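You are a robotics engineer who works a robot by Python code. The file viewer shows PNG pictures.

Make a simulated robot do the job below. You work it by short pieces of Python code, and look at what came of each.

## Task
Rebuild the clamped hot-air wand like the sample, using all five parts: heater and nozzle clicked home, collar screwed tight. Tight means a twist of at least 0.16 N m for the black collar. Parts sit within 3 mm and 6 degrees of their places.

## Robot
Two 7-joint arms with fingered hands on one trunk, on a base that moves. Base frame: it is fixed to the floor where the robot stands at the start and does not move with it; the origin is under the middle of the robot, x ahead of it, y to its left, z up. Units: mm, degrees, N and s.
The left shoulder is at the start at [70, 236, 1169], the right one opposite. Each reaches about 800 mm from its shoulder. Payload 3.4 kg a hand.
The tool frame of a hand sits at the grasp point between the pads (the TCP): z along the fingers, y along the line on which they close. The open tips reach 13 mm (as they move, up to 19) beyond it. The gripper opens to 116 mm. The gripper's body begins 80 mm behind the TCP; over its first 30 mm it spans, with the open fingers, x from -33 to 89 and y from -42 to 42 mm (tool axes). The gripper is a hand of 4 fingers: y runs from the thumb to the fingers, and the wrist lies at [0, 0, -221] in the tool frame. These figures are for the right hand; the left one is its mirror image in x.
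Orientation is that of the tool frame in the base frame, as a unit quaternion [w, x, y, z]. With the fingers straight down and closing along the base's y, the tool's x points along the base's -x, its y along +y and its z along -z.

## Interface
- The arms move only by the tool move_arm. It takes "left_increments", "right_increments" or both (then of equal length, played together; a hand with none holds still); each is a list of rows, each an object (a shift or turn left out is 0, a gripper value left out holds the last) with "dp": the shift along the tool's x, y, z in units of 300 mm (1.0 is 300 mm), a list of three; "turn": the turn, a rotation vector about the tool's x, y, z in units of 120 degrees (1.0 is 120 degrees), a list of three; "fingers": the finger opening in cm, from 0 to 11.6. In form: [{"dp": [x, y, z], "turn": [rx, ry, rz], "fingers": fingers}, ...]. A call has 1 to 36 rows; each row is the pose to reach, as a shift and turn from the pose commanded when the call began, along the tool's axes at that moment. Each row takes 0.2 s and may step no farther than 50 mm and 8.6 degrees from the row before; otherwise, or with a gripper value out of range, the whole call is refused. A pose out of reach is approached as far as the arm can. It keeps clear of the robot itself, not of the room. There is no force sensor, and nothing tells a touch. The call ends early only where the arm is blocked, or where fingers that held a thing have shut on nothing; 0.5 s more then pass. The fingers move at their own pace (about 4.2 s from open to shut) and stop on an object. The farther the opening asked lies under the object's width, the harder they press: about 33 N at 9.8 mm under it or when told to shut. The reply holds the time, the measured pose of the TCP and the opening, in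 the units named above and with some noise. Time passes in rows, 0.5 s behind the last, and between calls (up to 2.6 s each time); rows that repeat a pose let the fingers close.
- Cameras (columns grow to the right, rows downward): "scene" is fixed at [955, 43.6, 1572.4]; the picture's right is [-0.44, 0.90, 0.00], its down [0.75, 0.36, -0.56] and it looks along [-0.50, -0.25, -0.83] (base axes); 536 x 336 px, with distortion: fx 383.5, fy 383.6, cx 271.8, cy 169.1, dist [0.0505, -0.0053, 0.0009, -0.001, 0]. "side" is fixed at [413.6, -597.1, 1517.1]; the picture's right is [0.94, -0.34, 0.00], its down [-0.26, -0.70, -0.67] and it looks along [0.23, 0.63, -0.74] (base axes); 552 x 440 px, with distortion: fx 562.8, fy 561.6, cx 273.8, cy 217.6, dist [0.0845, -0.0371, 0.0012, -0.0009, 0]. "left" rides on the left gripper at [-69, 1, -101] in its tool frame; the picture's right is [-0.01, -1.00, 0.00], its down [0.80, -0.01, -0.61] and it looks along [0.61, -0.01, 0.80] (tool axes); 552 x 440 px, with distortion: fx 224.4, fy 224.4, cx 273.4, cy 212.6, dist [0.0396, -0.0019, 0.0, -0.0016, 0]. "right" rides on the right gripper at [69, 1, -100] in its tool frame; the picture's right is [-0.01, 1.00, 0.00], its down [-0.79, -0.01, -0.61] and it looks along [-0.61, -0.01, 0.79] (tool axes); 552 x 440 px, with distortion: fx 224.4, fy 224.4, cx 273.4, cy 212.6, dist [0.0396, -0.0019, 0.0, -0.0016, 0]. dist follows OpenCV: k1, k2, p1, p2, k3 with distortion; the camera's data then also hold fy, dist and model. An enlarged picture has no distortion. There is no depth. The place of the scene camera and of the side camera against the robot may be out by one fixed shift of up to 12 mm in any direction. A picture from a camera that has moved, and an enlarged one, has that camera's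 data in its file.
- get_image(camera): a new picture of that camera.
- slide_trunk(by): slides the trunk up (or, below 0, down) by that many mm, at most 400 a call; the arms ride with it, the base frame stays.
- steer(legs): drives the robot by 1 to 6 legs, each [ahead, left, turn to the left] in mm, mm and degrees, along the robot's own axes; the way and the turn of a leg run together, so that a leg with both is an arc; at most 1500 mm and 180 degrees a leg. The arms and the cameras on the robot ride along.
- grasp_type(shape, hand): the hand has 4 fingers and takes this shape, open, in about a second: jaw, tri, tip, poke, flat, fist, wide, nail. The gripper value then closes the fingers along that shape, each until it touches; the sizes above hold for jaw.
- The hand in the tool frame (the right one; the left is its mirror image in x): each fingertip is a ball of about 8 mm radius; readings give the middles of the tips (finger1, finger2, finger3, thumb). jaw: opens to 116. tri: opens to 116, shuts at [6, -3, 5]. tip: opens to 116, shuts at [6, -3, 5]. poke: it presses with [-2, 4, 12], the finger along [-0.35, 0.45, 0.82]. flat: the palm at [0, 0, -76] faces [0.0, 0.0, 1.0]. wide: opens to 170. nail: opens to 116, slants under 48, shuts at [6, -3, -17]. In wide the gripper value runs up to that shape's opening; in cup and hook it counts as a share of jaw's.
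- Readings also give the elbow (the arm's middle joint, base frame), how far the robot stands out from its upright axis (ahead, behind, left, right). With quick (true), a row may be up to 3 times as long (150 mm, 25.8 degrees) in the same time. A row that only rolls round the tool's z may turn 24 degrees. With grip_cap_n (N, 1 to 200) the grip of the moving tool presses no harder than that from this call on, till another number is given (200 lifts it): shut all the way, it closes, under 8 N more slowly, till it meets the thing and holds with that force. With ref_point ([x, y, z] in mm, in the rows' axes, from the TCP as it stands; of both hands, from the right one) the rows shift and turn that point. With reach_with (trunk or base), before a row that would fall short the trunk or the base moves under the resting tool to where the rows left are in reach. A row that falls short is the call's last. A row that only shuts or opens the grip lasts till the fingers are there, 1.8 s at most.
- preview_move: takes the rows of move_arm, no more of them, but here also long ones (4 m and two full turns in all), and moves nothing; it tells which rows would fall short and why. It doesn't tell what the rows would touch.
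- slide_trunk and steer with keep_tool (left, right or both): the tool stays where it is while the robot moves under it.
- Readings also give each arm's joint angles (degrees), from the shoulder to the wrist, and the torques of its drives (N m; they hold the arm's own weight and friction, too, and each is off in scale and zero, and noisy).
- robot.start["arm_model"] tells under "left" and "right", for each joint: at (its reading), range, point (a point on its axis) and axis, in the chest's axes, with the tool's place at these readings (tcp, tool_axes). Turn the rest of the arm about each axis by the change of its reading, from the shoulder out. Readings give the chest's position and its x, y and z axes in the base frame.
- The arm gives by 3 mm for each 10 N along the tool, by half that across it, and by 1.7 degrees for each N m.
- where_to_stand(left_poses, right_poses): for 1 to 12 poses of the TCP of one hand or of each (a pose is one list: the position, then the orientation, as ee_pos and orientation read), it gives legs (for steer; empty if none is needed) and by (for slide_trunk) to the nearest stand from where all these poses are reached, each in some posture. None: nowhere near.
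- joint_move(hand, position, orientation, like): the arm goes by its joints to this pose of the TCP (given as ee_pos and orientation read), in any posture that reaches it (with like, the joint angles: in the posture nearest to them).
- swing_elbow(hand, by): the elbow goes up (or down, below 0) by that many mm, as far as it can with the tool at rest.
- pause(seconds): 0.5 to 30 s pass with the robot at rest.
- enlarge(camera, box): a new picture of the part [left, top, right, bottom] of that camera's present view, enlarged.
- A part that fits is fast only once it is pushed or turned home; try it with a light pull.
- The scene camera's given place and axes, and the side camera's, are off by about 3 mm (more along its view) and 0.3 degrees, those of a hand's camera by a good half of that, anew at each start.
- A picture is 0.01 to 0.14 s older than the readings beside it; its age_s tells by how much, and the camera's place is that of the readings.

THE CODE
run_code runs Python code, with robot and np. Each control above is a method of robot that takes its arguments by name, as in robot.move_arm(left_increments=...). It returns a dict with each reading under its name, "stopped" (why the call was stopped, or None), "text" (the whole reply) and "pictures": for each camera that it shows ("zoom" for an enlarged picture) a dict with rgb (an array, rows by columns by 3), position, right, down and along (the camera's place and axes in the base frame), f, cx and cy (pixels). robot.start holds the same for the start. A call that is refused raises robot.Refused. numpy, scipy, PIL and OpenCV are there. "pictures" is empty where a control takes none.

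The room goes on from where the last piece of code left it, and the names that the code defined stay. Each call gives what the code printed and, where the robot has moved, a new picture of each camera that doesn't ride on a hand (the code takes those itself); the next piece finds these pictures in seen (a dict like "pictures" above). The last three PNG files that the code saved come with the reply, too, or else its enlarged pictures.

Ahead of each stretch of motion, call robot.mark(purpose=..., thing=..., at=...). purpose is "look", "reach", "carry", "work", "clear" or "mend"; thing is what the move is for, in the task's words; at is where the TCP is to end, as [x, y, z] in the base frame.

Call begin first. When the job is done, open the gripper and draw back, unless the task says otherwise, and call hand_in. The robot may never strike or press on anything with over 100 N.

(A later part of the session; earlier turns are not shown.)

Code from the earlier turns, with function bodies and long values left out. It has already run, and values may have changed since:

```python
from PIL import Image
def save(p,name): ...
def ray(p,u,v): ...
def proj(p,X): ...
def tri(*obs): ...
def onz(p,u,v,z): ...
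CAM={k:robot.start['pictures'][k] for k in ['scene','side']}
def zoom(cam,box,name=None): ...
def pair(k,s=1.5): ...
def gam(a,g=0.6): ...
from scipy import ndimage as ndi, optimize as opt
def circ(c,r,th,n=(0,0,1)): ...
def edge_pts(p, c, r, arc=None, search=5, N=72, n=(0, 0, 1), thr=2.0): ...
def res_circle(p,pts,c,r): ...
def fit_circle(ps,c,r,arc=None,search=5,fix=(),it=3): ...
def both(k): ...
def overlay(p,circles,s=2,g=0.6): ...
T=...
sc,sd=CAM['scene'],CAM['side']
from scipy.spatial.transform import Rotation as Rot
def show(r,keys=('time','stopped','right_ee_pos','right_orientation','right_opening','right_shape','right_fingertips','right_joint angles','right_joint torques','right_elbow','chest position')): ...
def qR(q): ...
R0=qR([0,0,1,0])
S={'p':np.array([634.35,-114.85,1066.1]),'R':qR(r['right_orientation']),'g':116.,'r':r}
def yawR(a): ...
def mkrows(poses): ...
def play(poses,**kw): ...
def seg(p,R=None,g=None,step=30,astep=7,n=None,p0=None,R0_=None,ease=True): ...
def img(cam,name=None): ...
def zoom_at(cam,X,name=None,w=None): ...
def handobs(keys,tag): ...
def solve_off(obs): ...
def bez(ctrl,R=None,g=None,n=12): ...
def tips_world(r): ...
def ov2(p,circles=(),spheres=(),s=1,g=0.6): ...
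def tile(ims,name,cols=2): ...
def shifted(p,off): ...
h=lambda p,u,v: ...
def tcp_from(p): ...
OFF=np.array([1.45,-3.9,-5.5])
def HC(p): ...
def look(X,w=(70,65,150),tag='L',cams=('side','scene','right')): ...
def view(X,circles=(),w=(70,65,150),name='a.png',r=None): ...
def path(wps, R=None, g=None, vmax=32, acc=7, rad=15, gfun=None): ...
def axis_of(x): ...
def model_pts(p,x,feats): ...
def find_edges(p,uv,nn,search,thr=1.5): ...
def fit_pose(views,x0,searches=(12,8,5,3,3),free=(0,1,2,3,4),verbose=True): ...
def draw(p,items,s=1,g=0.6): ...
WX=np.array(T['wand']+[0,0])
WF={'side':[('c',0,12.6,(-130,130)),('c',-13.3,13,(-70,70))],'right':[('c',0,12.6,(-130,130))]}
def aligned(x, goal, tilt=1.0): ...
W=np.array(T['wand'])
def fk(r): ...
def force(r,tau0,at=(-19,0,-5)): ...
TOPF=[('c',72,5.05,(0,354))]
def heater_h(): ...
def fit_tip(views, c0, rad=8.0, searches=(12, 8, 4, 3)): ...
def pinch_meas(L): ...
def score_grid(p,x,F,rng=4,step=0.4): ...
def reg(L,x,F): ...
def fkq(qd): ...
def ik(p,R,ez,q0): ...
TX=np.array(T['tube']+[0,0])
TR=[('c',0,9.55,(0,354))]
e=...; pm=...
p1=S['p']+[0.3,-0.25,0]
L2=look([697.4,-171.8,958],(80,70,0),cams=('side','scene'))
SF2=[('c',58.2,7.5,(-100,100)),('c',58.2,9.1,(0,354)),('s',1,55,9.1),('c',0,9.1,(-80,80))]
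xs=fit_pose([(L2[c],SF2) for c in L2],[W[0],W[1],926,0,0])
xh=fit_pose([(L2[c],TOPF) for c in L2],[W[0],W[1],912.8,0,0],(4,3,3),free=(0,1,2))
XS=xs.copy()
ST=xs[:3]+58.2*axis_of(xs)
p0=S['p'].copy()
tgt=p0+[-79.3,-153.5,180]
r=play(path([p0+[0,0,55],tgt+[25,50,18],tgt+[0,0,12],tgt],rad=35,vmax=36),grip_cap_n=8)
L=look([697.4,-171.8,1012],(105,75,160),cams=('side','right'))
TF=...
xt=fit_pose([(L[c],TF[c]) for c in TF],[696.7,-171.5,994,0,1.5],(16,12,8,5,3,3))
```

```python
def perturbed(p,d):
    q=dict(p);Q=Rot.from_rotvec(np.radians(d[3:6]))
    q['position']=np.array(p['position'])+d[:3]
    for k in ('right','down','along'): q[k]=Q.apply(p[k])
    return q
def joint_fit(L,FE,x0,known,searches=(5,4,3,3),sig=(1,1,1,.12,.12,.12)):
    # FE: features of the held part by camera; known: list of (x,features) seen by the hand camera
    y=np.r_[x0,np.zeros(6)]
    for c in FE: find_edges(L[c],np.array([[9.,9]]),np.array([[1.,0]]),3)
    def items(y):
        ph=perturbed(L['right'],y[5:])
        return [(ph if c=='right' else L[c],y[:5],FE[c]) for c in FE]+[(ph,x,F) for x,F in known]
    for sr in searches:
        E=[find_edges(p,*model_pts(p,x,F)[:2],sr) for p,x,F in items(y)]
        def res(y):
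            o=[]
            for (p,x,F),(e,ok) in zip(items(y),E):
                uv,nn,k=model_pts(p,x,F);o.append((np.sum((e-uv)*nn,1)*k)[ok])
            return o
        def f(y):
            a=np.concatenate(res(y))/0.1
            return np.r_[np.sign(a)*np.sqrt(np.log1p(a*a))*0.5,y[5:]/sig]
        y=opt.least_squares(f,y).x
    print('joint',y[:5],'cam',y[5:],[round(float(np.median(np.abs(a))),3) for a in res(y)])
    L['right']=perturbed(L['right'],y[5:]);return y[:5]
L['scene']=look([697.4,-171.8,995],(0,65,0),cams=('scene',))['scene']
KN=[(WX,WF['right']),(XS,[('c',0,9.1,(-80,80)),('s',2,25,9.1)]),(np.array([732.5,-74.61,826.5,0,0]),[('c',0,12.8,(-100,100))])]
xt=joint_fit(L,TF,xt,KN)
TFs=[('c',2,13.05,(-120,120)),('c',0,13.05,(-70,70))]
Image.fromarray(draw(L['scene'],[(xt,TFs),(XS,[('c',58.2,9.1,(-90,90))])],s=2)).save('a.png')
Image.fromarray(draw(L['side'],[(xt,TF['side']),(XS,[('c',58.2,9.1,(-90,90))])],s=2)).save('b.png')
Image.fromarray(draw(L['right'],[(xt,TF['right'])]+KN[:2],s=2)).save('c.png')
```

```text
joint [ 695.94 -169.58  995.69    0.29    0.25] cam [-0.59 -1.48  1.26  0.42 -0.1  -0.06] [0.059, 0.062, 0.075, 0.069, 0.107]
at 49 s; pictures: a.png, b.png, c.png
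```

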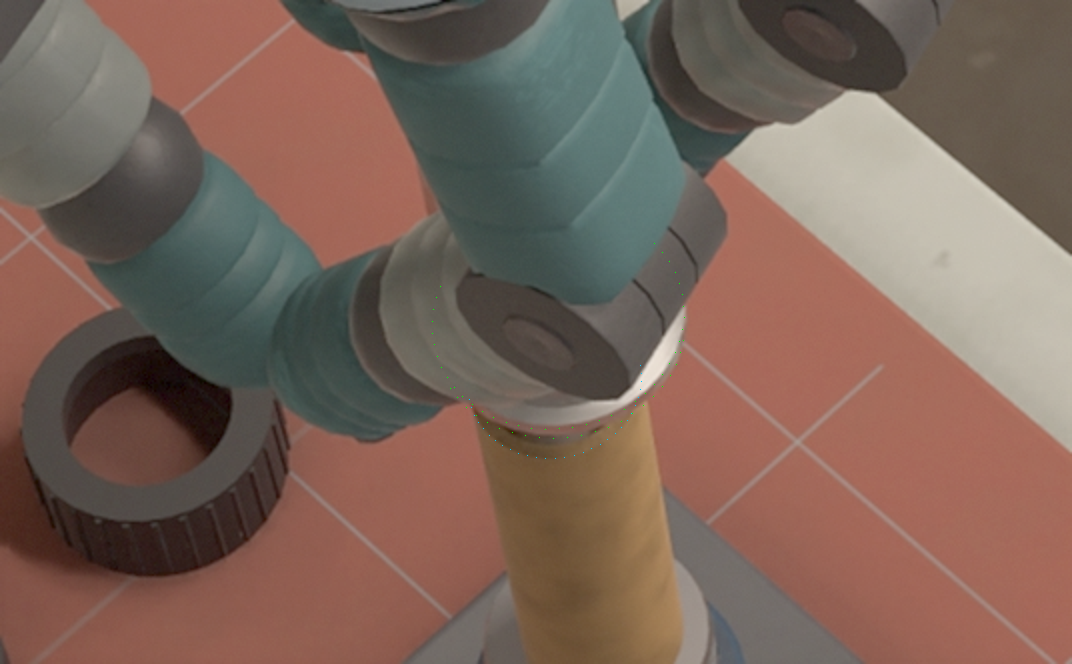

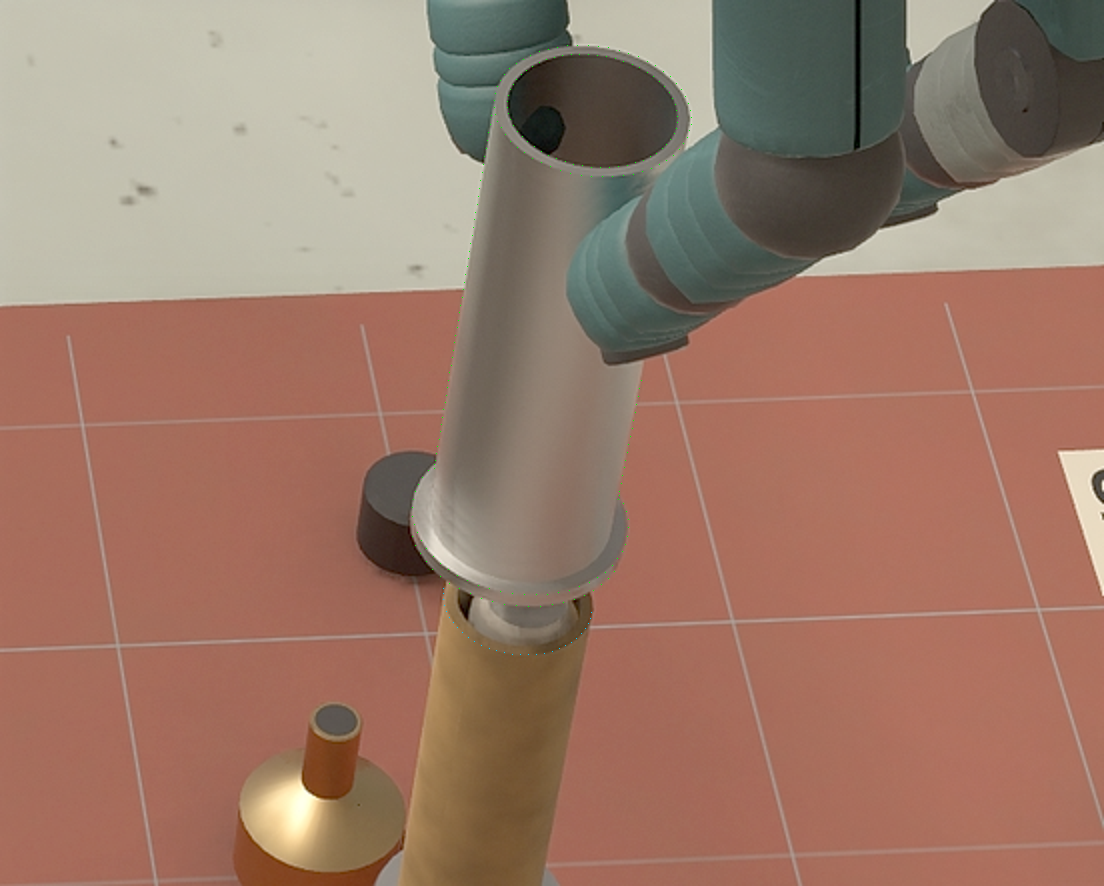

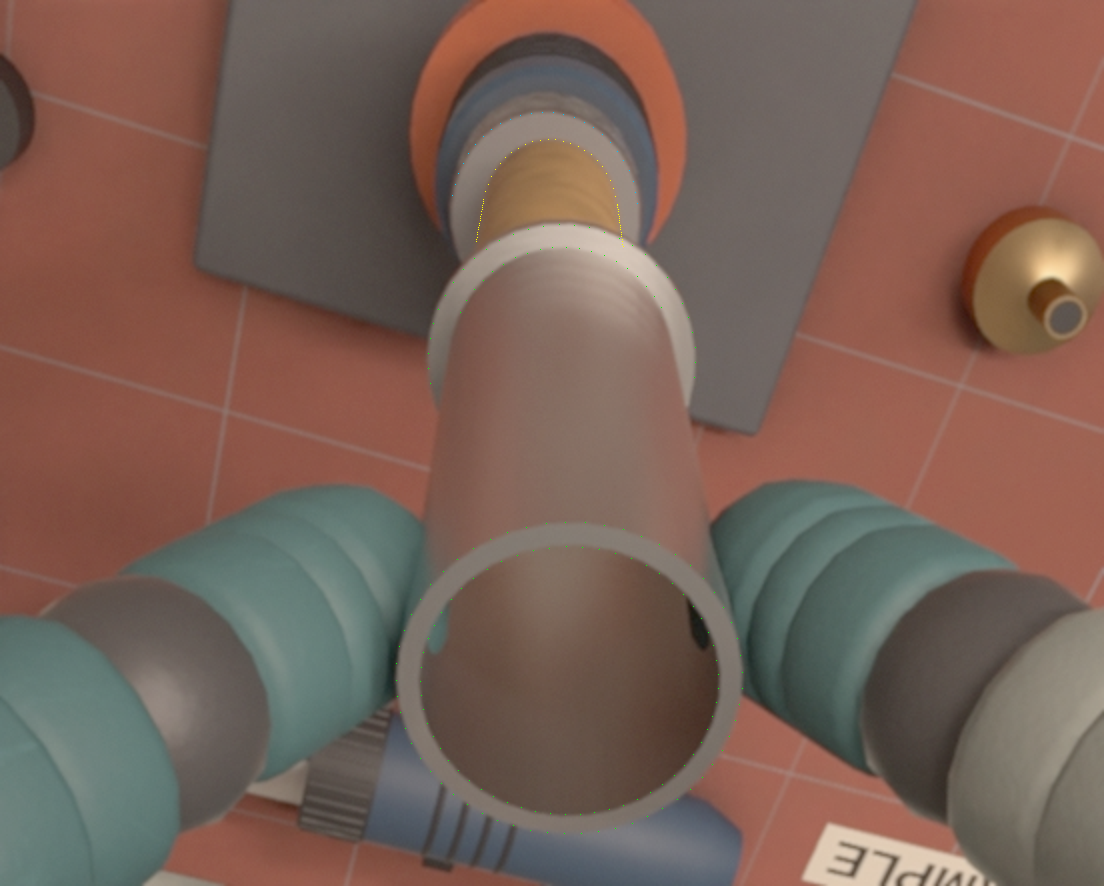

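```python
TF3=dict(TF);TF3['scene']=[('c',2,13.05,(-30,100)),('c',2,13.05,(-27,97))]
xt=joint_fit(L,TF3,xt,KN)
pn,Rn=aligned(xt,[ST[0]+0.1,ST[1]-0.1,987.0],tilt=0.8);print(pn-S['p'])
r=play(seg(pn,Rn,n=3)+[(pn,Rn,None)]);show(r,('stopped','right_ee_pos','right_joint torques'))
tau0=np.array(r['right_joint torques'])
def meas_tube(x0,zc=1008):
    L=look([697.4,-171.8,zc],(105,75,160));print(tcp_from(CAM['right']),S['p'])
    reg(L,WX,WF['right'])
    x=fit_pose([(L[c],TF[c]) for c in TF],x0,(16,12,8,5,3,3))
    x=joint_fit(L,TF3,x,KN)
    tile([draw(L[c],[(x,TF3[c]),(XS,[('c',58.2,9.1,(-90,90)),('c',0,9.1,(-80,80))])]) for c in TF3],'a.png')
    return x,L
xt,L=meas_tube([ST[0],ST[1],987,0,0]);print(xt[:3]-ST)
```

```text
joint [ 695.83 -169.72  995.88    0.28    0.22] cam [-0.03 -0.26  0.01  0.06 -0.   -0.  ] [0.059, 0.061, 0.059, 0.072, 0.003, 0.003]
[ 0.76 -1.61 -8.82]
stopped None
right_ee_pos [717.1, -176.2, 1041.7]
right_joint torques [5.96, 9.49, 6.54, -1.12, -0.05, 0.04, -0.02]
(array([ 718.06, -176.82, 1042.85]), array([0.09, 0.08, 0.1 ])) [ 717.64 -175.01 1040.89]
hand cam reg [ 0.46 -0.9 ]
fit [ 698.14 -171.26  986.39    0.45    0.55] med 0.104 [(236, 244), (165, 169)]
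joint [ 697.75 -171.82  987.22    0.29    0.34] cam [-0.36 -1.5  -0.35  0.43 -0.1  -0.08] [0.059, 0.061, 0.159, 0.067, 0.066, 0.106]
[ 1.03 -0.77  3.16]
at 50 s; pictures: scene, side, a.png
```

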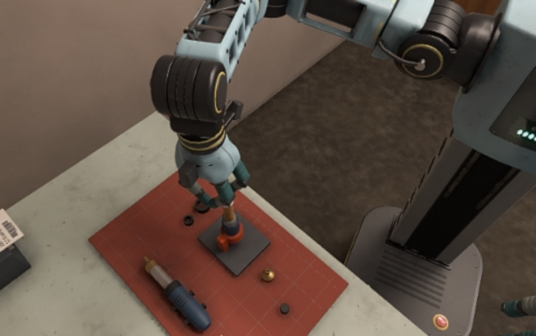

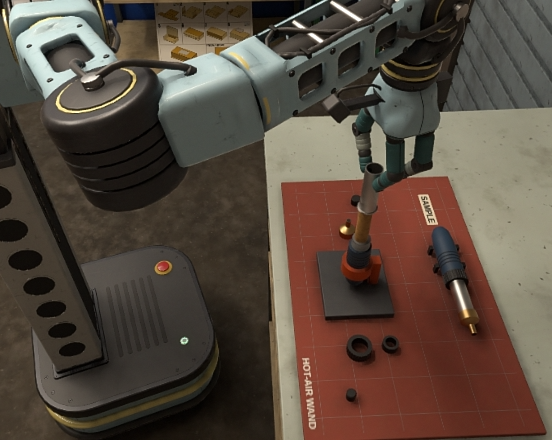

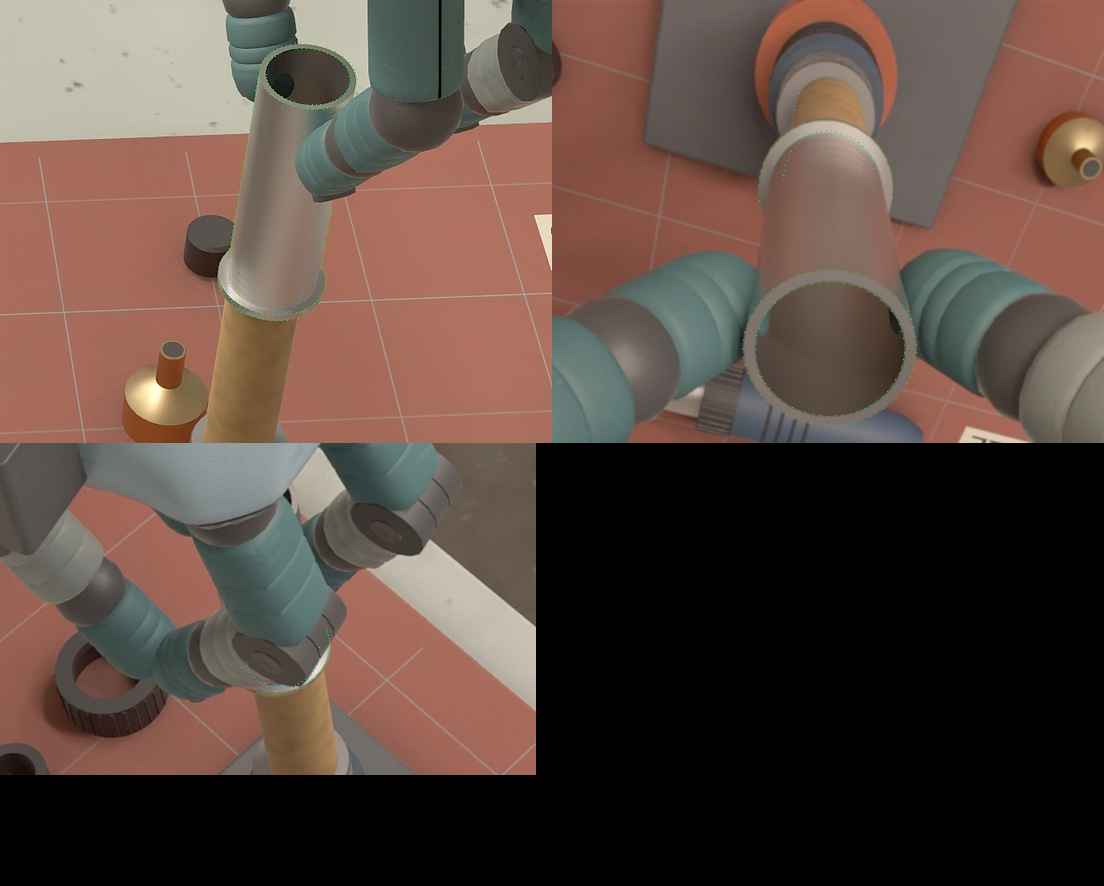

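```python
pn=S['p']+[-0.7,0.55,-1.5]
r=play([(pn,S['R'],None)]*2);show(r,('stopped','right_ee_pos','right_joint torques'))
xt,L=meas_tube([ST[0],ST[1],985.7,0.3,0.3]);print(xt[:3]-ST)
```

```text
stopped None
right_ee_pos [717.0, -174.8, 1039.2]
right_joint torques [5.95, 9.54, 6.58, -0.82, 0.02, 0.04, 0.02]
(array([ 716.97, -175.86, 1039.42]), array([0.08, 0.02, 0.07])) [ 716.94 -174.46 1039.39]
hand cam reg [ 0.35 -0.68]
fit [ 696.91 -170.62  984.59    0.39    0.53] med 0.103 [(240, 244), (150, 169)]
joint [ 696.8  -170.87  985.03    0.32    0.38] cam [-0.27 -1.15  1.17  0.36 -0.02 -0.04] [0.059, 0.064, 0.363, 0.076, 0.061, 0.011]
[0.08 0.18 0.97]
at 51 s; pictures: scene, side, a.png
```

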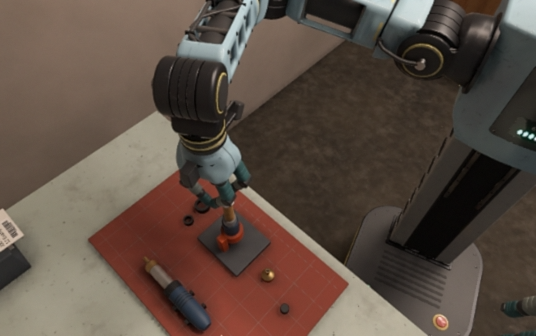

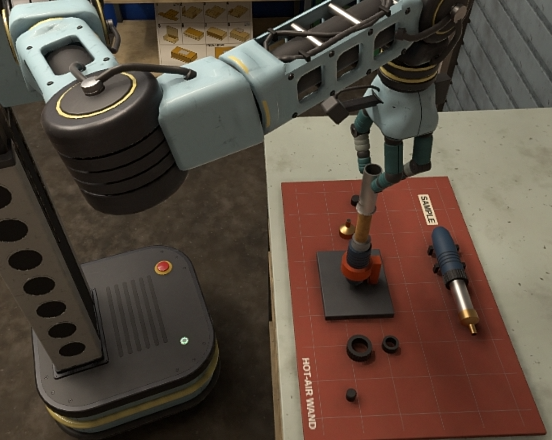

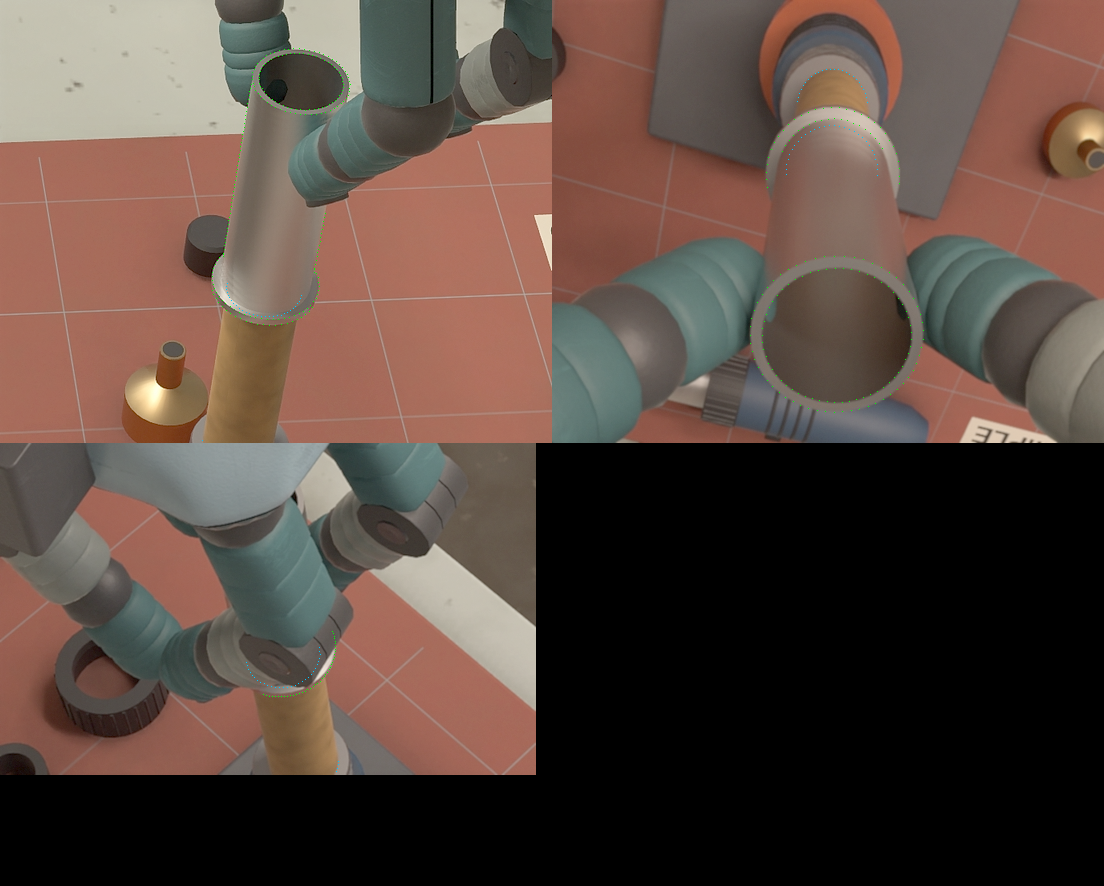

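```python
tau0=np.array([5.95,9.5,6.56,-0.95,-0.02,0.02,0])
p0=S['p']+[0,-0.1,0]
r=play([(p0+[0,0,-d],S['R'],None) for d in (1.2,2.5,4,6)]);show(r,('stopped','right_ee_pos','right_joint torques'));print(force(r,tau0))
TF3=dict(TF)
xt,L=meas_tube([ST[0],ST[1],979.3,0.3,0.3],1000);print(xt[:3]-ST)
```

```text
stopped None
right_ee_pos [717.7, -174.1, 1035.2]
right_joint torques [6.74, 8.78, 6.46, -0.54, -0.08, -0.11, 0.04]
[ 0.46  0.1  -0.15]
(array([ 716.54, -176.61, 1033.52]), array([ 0.2 , -0.08,  0.02])) [ 716.94 -174.56 1033.39]
hand cam reg [ 0.21 -1.27]
fit [ 696.69 -170.73  979.09    0.48    0.32] med 0.076 [(238, 244), (101, 169)]
joint [ 696.73 -170.81  979.19    0.38    0.32] cam [ 0.23 -0.9   1.38  0.3   0.11 -0.04] [0.058, 0.063, 0.074, 0.066, 0.013]
[ 0.01  0.24 -4.87]
at 52 s; pictures: scene, side, a.png
```

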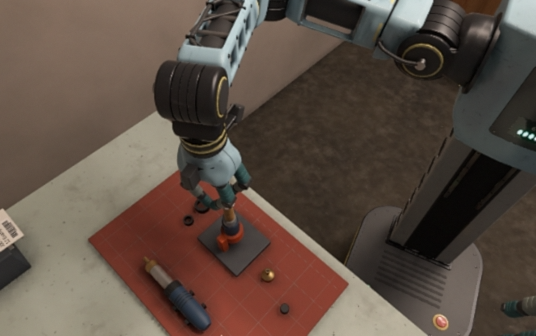

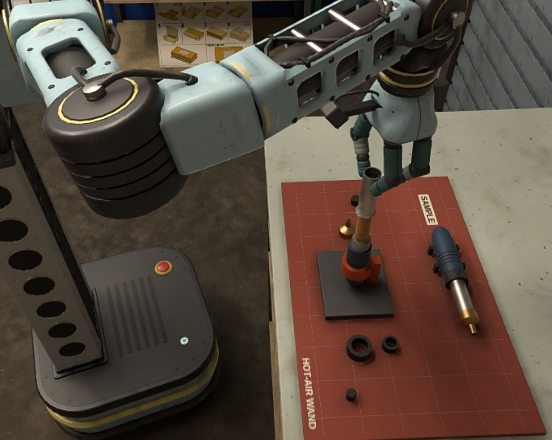

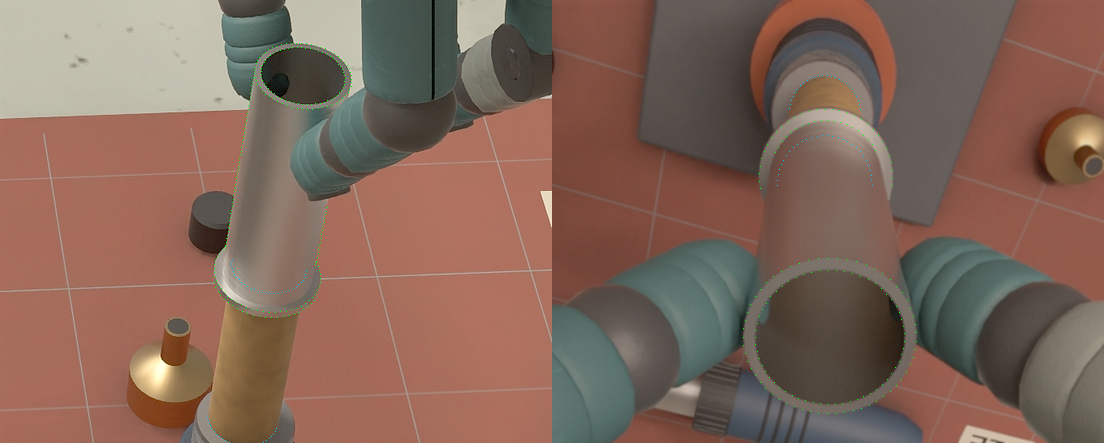

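```python
p0=S['p'].copy()
ds=(4,10,18,26,34,41,46,50,52.3,53.4)
r=play([(p0+np.array([0.45,-1.0,0])*min(1,d/30)+[0,0,-d],S['R'],None) for d in ds],grip_cap_n=6);show(r,('stopped','right_ee_pos','right_joint torques'));print(force(r,tau0))
def meas_tube2(x0,zc=965):
    L=look([697.4,-171.8,zc],(85,75,170));print(tcp_from(CAM['right']),S['p'])
    x=fit_pose([(L['side'],TF['side'])],x0,(12,8,5,3,3),free=(0,1,3,4))
    print('top',x[:3]+68*axis_of(x))
    tile([draw(L[c],[(x,TF['side' if c=='scene' else c]),(WX,[('c',-0.5,13,(-80,80)),('c',-13.3,13,(-70,70))])]) for c in L],'a.png')
    return x,L
xt,L=meas_tube2([W[0],W[1],926,0,0])
```

```text
stopped None
right_ee_pos [717.4, -175.8, 979.9]
right_joint torques [5.41, 9.0, 6.0, -0.23, 0.13, 0.12, 0.01]
[-0.05 -0.95  1.86]
(array([ 717.95, -176.8 ,  979.3 ]), array([0.12, 0.03, 0.08])) [ 717.39 -175.56  979.99]
fit [ 697.77 -172.75  926.      0.45    1.63] med 0.053 [(238, 244)]
top [ 698.29 -170.82  993.97]
at 54 s; pictures: scene, side, a.png
```

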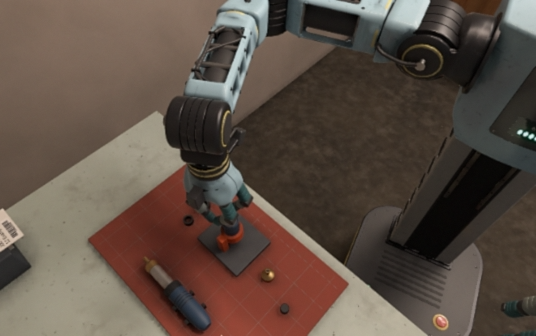

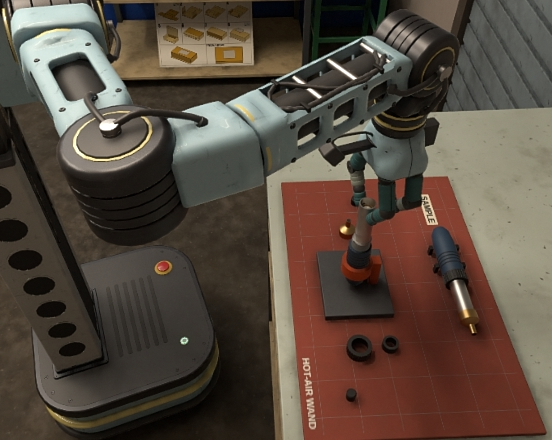

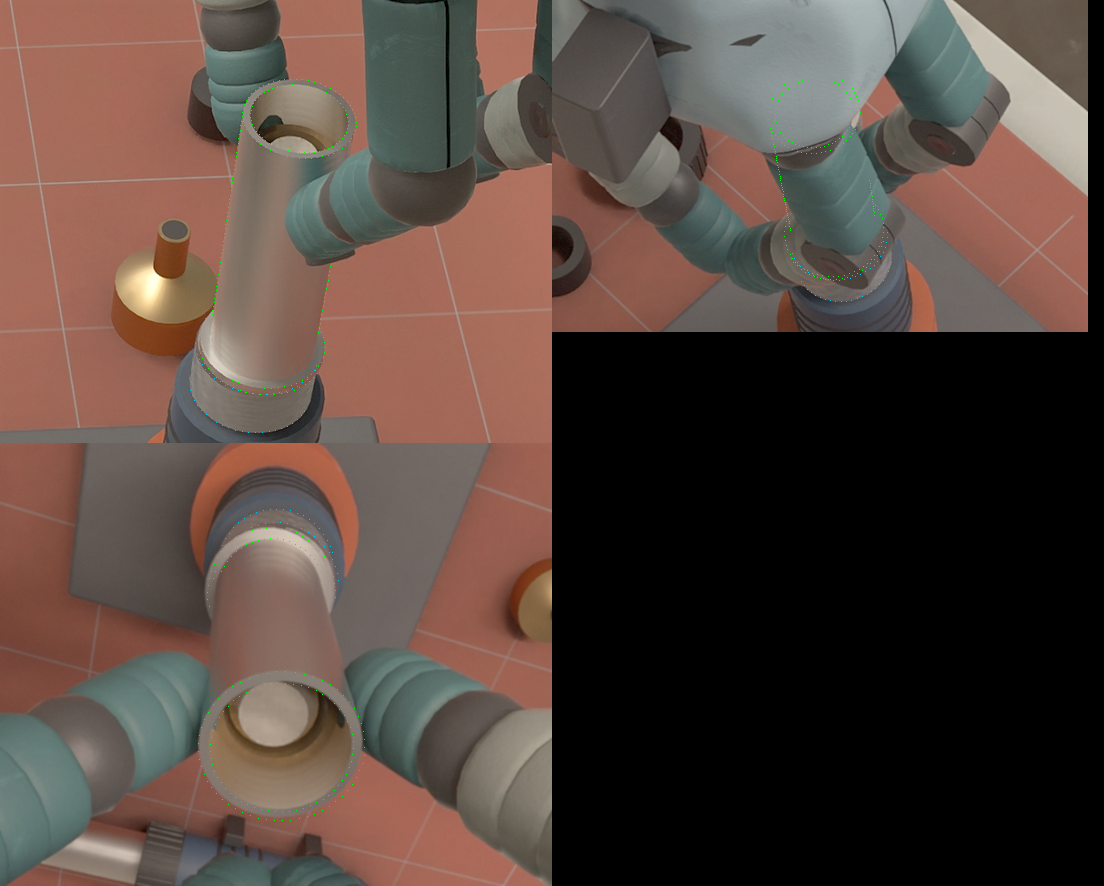

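```python
print([onz(sd,u,v,824) for u,v in [(325,316),(394,312)]])
p1=S['p']+[-0.2,0.6,0]
robot.mark(purpose='clear',thing='steel tube',at=[float(p1[0]),float(p1[1]),1016.])
r=play([(p1,S['R'],None),(p1,S['R'],32),(p1,S['R'],32)]+seg(np.r_[p1[:2],1016],R0,32,n=4,p0=p1));show(r,('stopped','right_ee_pos','right_opening','right_fingertips'))
if not r['stopped']:
    CEN=np.array([1.0,-3.2,-1.2])
    tg=np.array([656.44,-273.64,824.3])+CEN
    ps_=path([[675,-245,1014],tg+[0,0,110],tg+[0,0,22]],R0,28,rad=40,vmax=36)
    t=robot.preview_move(right_increments=mkrows(ps_+[(tg,R0,28)]))['text'];print(t)
    if t.startswith('every row'):
        robot.mark(purpose='reach',thing='collar',at=[float(v) for v in tg])
        r=play(ps_);show(r)
        L=view([656.4,-273.6,835],[T['collar']+[16.6]],w=(85,75,170))
```

```text
[array([ 633.  , -212.29,  824.  ]), array([ 728.59, -239.82,  824.  ])]
stopped None
right_ee_pos [717.9, -175.1, 1016.5]
right_opening 32.5
right_fingertips [[18.9, 24.2, 5.1], [-18.5, 23.8, 5.4], [-19.2, -24.1, 5.2], [19.5, -24.3, 4.7]]
every row is in reach
right fingertips at the last pose, as now bent (base frame): [[638.0, -254.0, 818.0], [676.0, -254.0, 818.0], [676.0, -302.0, 818.0], [638.0, -302.0, 819.0]]
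time 60.5
stopped None
right_ee_pos [657.0, -277.6, 843.9]
right_orientation [0.0, -0.001, 1.0, 0.002]
right_opening 27.8
right_shape tri
right_fingertips [[19.4, 22.0, 4.9], [-18.5, 22.4, 3.9], [-19.0, -22.0, 3.5], [18.5, -22.3, 5.2]]
right_joint angles [-30.4, 65.0, 32.0, 96.2, 68.7, -91.2, -97.2]
right_joint torques [3.45, 9.1, 6.39, 2.01, 0.01, 0.05, 0.0]
right_elbow [356.3, -210.2, 1068.9]
chest position [319.5, 276.6, 1169.9]
pinch [ 636.6  -273.87  844.35]
tcp now (array([ 657.76, -279.13,  843.41]), array([0.19, 0.02, 0.02])) cmd [ 657.44 -276.84  845.1 ]
at 61 s; pictures: scene, side, a.png
```

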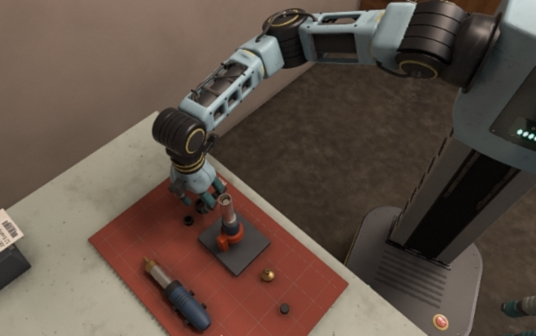

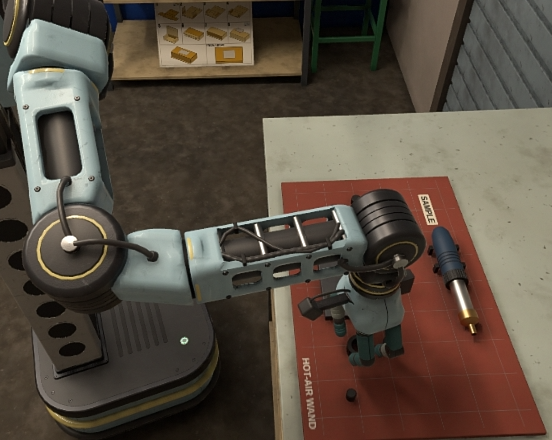

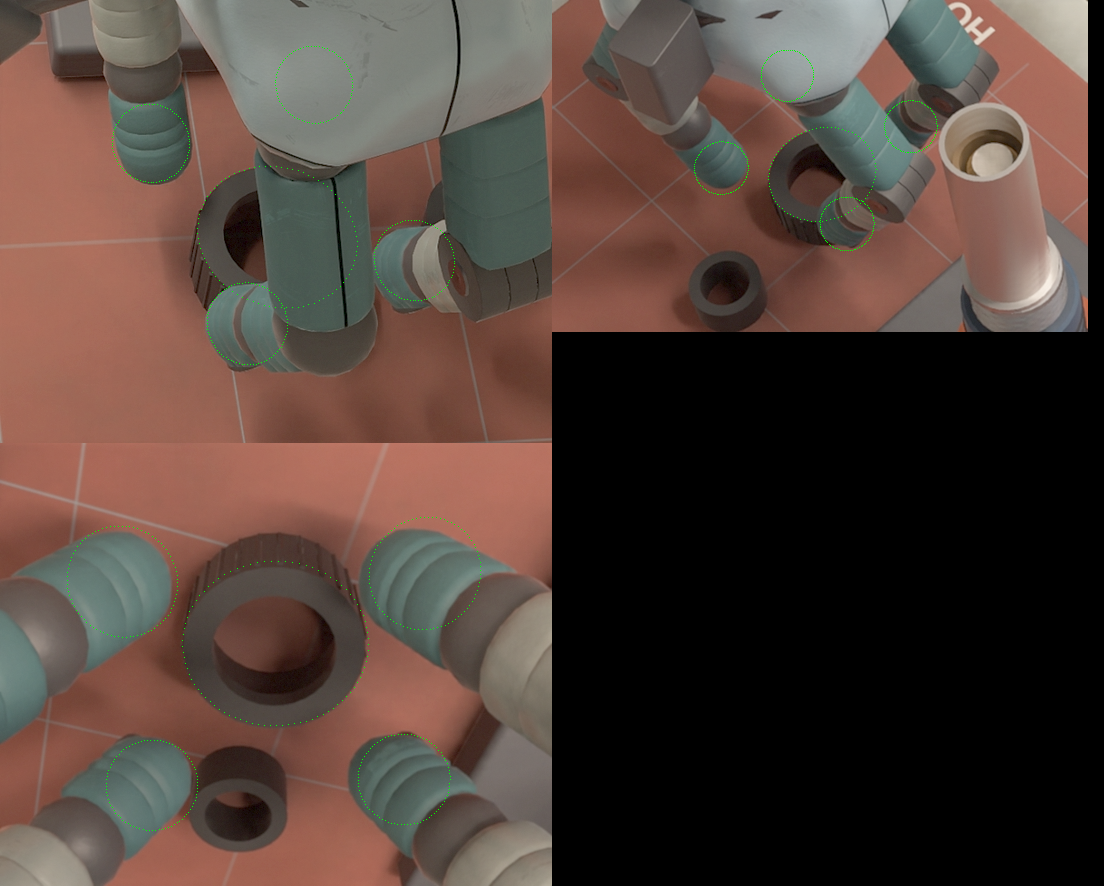

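```python
p1=S['p']+[0.7,0.3,-21.0]
r=play(seg(p1,R0,28,n=4)+[(p1,R0,28)]);show(r,('stopped','right_ee_pos','right_joint torques'))
print((tips_world(r)-OFF).mean(0))
r=play([(p1,R0,0)]*3,grip_cap_n=20);show(r)
L=view([656.4,-273.6,830],[T['collar']+[16.6]],w=(75,65,150))
```

```text
stopped None
right_ee_pos [658.0, -278.3, 825.0]
right_joint torques [3.44, 8.61, 6.52, 1.55, -0.05, -0.04, -0.04]
[ 656.45 -274.36  826.13]
time 64.1
stopped None
right_ee_pos [657.7, -278.8, 825.1]
right_orientation [0.0, -0.001, 1.0, 0.002]
right_opening 8.7
right_shape tri
right_fingertips [[19.5, 2.6, 0.4], [-19.7, 11.7, 2.7], [-18.9, -13.8, 3.7], [20.1, -1.7, 0.8]]
right_joint angles [-29.4, 64.9, 28.0, 94.5, 68.1, -87.9, -97.4]
right_joint torques [3.94, 9.17, 6.29, 1.86, -0.02, -0.01, 0.01]
right_elbow [359.4, -212.7, 1070.5]
chest position [319.4, 276.6, 1169.9]
pinch [ 636.45 -274.49  830.  ]
tcp now (array([ 657.43, -279.24,  824.62]), array([0.  , 0.1 , 0.05])) cmd [ 658.14 -276.54  824.1 ]
at 64 s; pictures: scene, side, a.png
```

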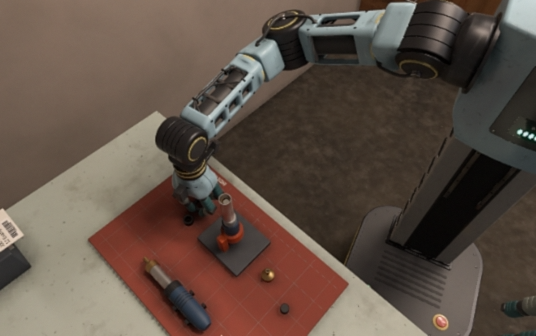

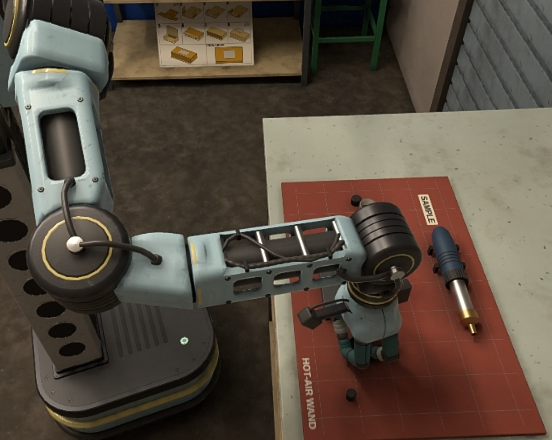

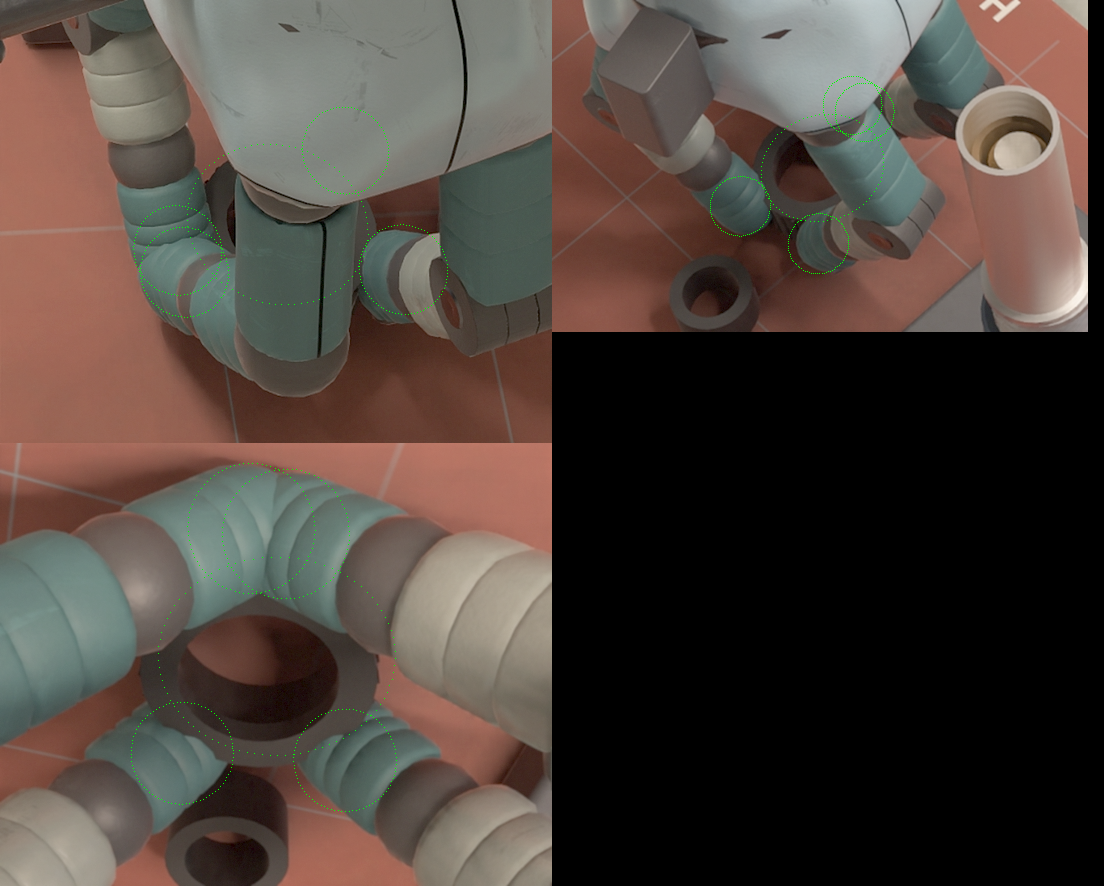

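```python
p1=S['p'].copy()
robot.mark(purpose='mend',thing='collar',at=[float(v) for v in p1+[0,0,-3]])
r=play([(p1,R0,30)]*2);show(r)
L=view([656.4,-273.6,830],[T['collar']+[16.6]],w=(75,65,150))
print(tips_world(r)-OFF)
```

```text
time 65.5
stopped None
right_ee_pos [657.7, -278.8, 825.0]
right_orientation [0.0, -0.001, 1.0, 0.002]
right_opening 30.7
right_shape tri
right_fingertips [[18.8, 24.0, 5.3], [-18.9, 23.7, 4.5], [-18.7, -22.6, 4.7], [19.5, -23.1, 5.6]]
right_joint angles [-29.4, 64.9, 28.0, 94.5, 68.1, -87.9, -97.4]
right_joint torques [3.88, 8.96, 6.25, 1.85, -0.04, -0.02, 0.0]
right_elbow [359.4, -212.7, 1070.5]
chest position [319.4, 276.6, 1169.9]
pinch [ 637.1  -274.47  825.05]
tcp now (array([ 657.53, -279.22,  824.62]), array([0.  , 0.1 , 0.06])) cmd [ 658.14 -276.54  824.1 ]
[[ 637.4  -250.92  825.3 ]
 [ 675.1  -251.14  826.09]
 [ 675.   -297.44  825.71]
 [ 636.8  -298.02  824.81]]
at 66 s; pictures: scene, side, a.png
```

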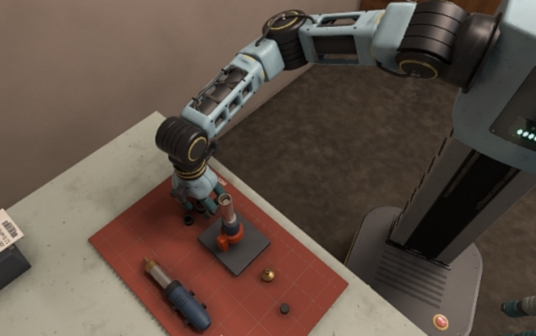

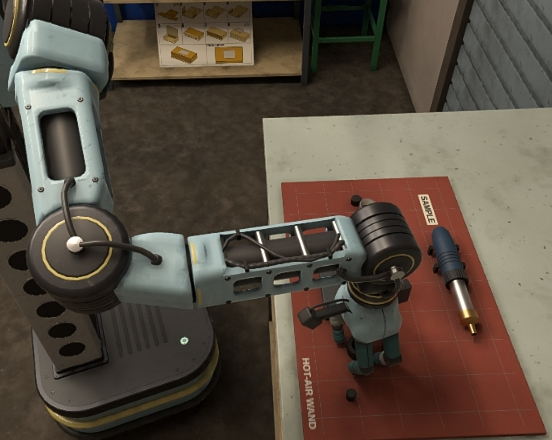

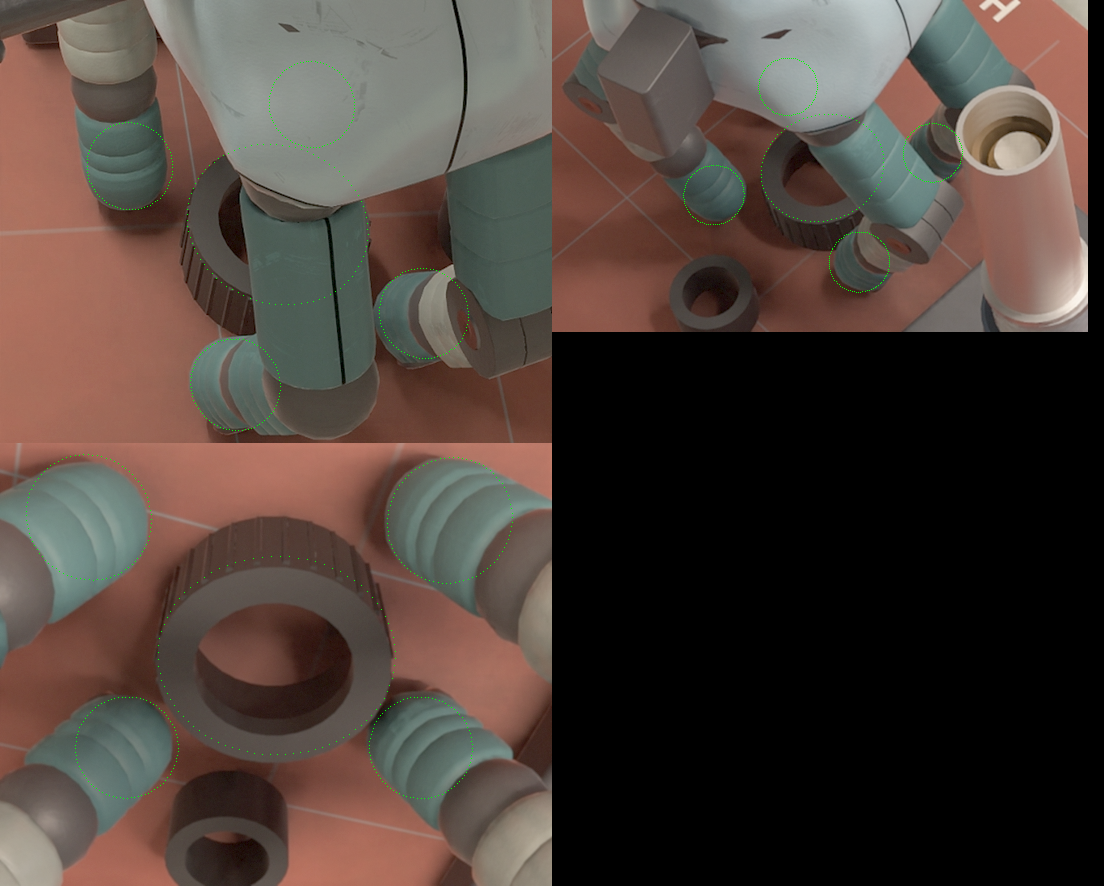

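```python
p1=S['p']+[0.5,0.5,-2.2]
robot.mark(purpose='reach',thing='collar',at=[float(v) for v in p1])
r=play([(p1,R0,22),(p1,R0,22),(p1,R0,22),(p1,R0,8),(p1,R0,8)]);show(r)
L=view([656.4,-273.6,830],[T['collar']+[16.6]],w=(75,65,150))
print(tips_world(r)-OFF)
```

```text
time 67.3
stopped None
right_ee_pos [658.4, -278.1, 821.3]
right_orientation [0.0, -0.001, 1.0, 0.002]
right_opening 14.8
right_shape tri
right_fingertips [[18.6, 8.4, 2.3], [-19.4, 7.3, 0.6], [-18.9, -10.9, 1.9], [20.2, -10.5, 0.8]]
right_joint angles [-29.3, 64.8, 27.6, 94.5, 68.0, -87.6, -97.3]
right_joint torques [3.91, 9.06, 6.29, 1.84, -0.04, -0.02, 0.0]
right_elbow [357.9, -214.9, 1065.8]
chest position [319.4, 276.6, 1169.9]
pinch [ 637.55 -275.28  825.25]
tcp now (array([ 657.1 , -278.51,  821.04]), array([ 0.04,  0.  , -0.  ])) cmd [ 658.64 -276.04  821.9 ]
[[ 638.33 -265.83  824.53]
 [ 676.34 -266.86  826.23]
 [ 675.87 -285.05  824.86]
 [ 636.77 -284.74  825.96]]
at 67 s; pictures: scene, side, a.png
```

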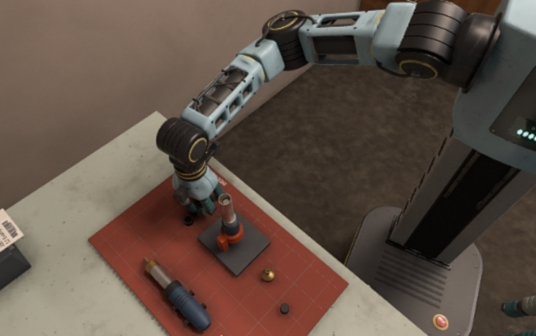

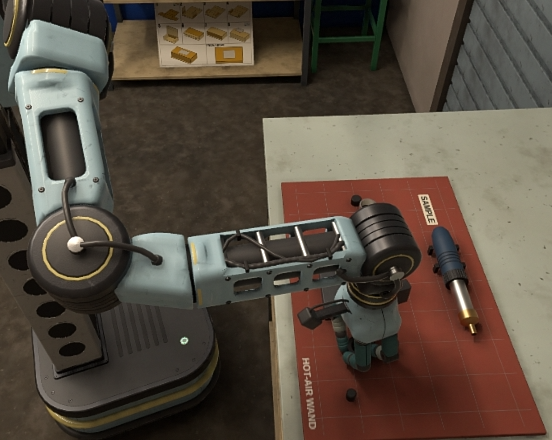

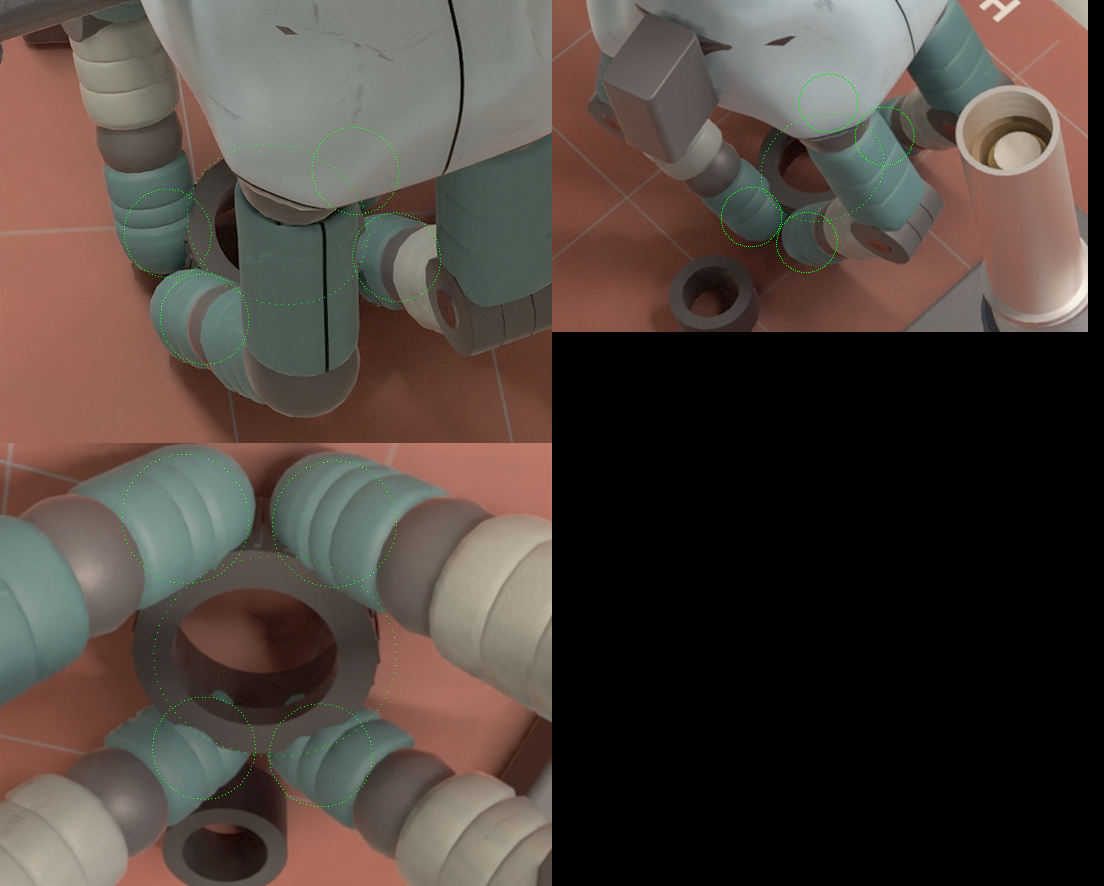

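```python
p0=S['p'].copy()
robot.mark(purpose='carry',thing='collar',at=[699.,-174.,932.])
r=play([(p0+[0,0,d],R0,None) for d in (0.3,1,4,9,15,20)],grip_cap_n=9);show(r)
L=look([656.4,-275,848],(75,65,160));print(tcp_from(CAM['right']),S['p']);print(tips_world(r)-OFF)
CF={'right':[('c',16,11.28,(0,354)),('c',16,16.6,(70,290))],'side':[('c',16,11.28,(-130,-50)),('c',16,16.6,(-130,-50))],'scene':[('c',16,11.28,(-130,30)),('c',16,16.6,(-130,30))]}
x0=score_grid(L['right'],[656.4,-275.5,835,0,0],CF['right'])
xc=fit_pose([(L[c],CF[c]) for c in CF],x0)
tile([draw(L[c],[(xc,CF[c])]) for c in L],'a.png')
```

```text
time 69.0
stopped None
right_ee_pos [658.9, -278.1, 841.2]
right_orientation [0.0, -0.001, 1.0, 0.002]
right_opening 14.5
right_shape tri
right_fingertips [[18.7, 9.1, 3.3], [-19.8, 8.2, 2.6], [-18.9, -12.1, 2.6], [20.0, -11.3, 1.7]]
right_joint angles [-29.9, 65.1, 31.0, 95.9, 68.6, -90.7, -97.2]
right_joint torques [3.92, 9.38, 6.54, 1.96, 0.05, -0.1, 0.02]
right_elbow [359.2, -211.6, 1071.0]
chest position [319.4, 276.6, 1169.9]
(array([ 658.46, -279.14,  839.51]), array([0.11, 0.02, 0.04])) [ 658.64 -276.04  841.9 ]
[[ 638.73 -265.12  843.44]
 [ 677.23 -265.95  844.13]
 [ 676.37 -286.25  844.05]
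 [ 637.47 -285.53  844.95]]
fit [ 654.71 -276.22  834.59    1.68   -1.54] med 0.091 [(77, 95), (20, 26), (38, 52)]
at 69 s; pictures: scene, side, a.png
```

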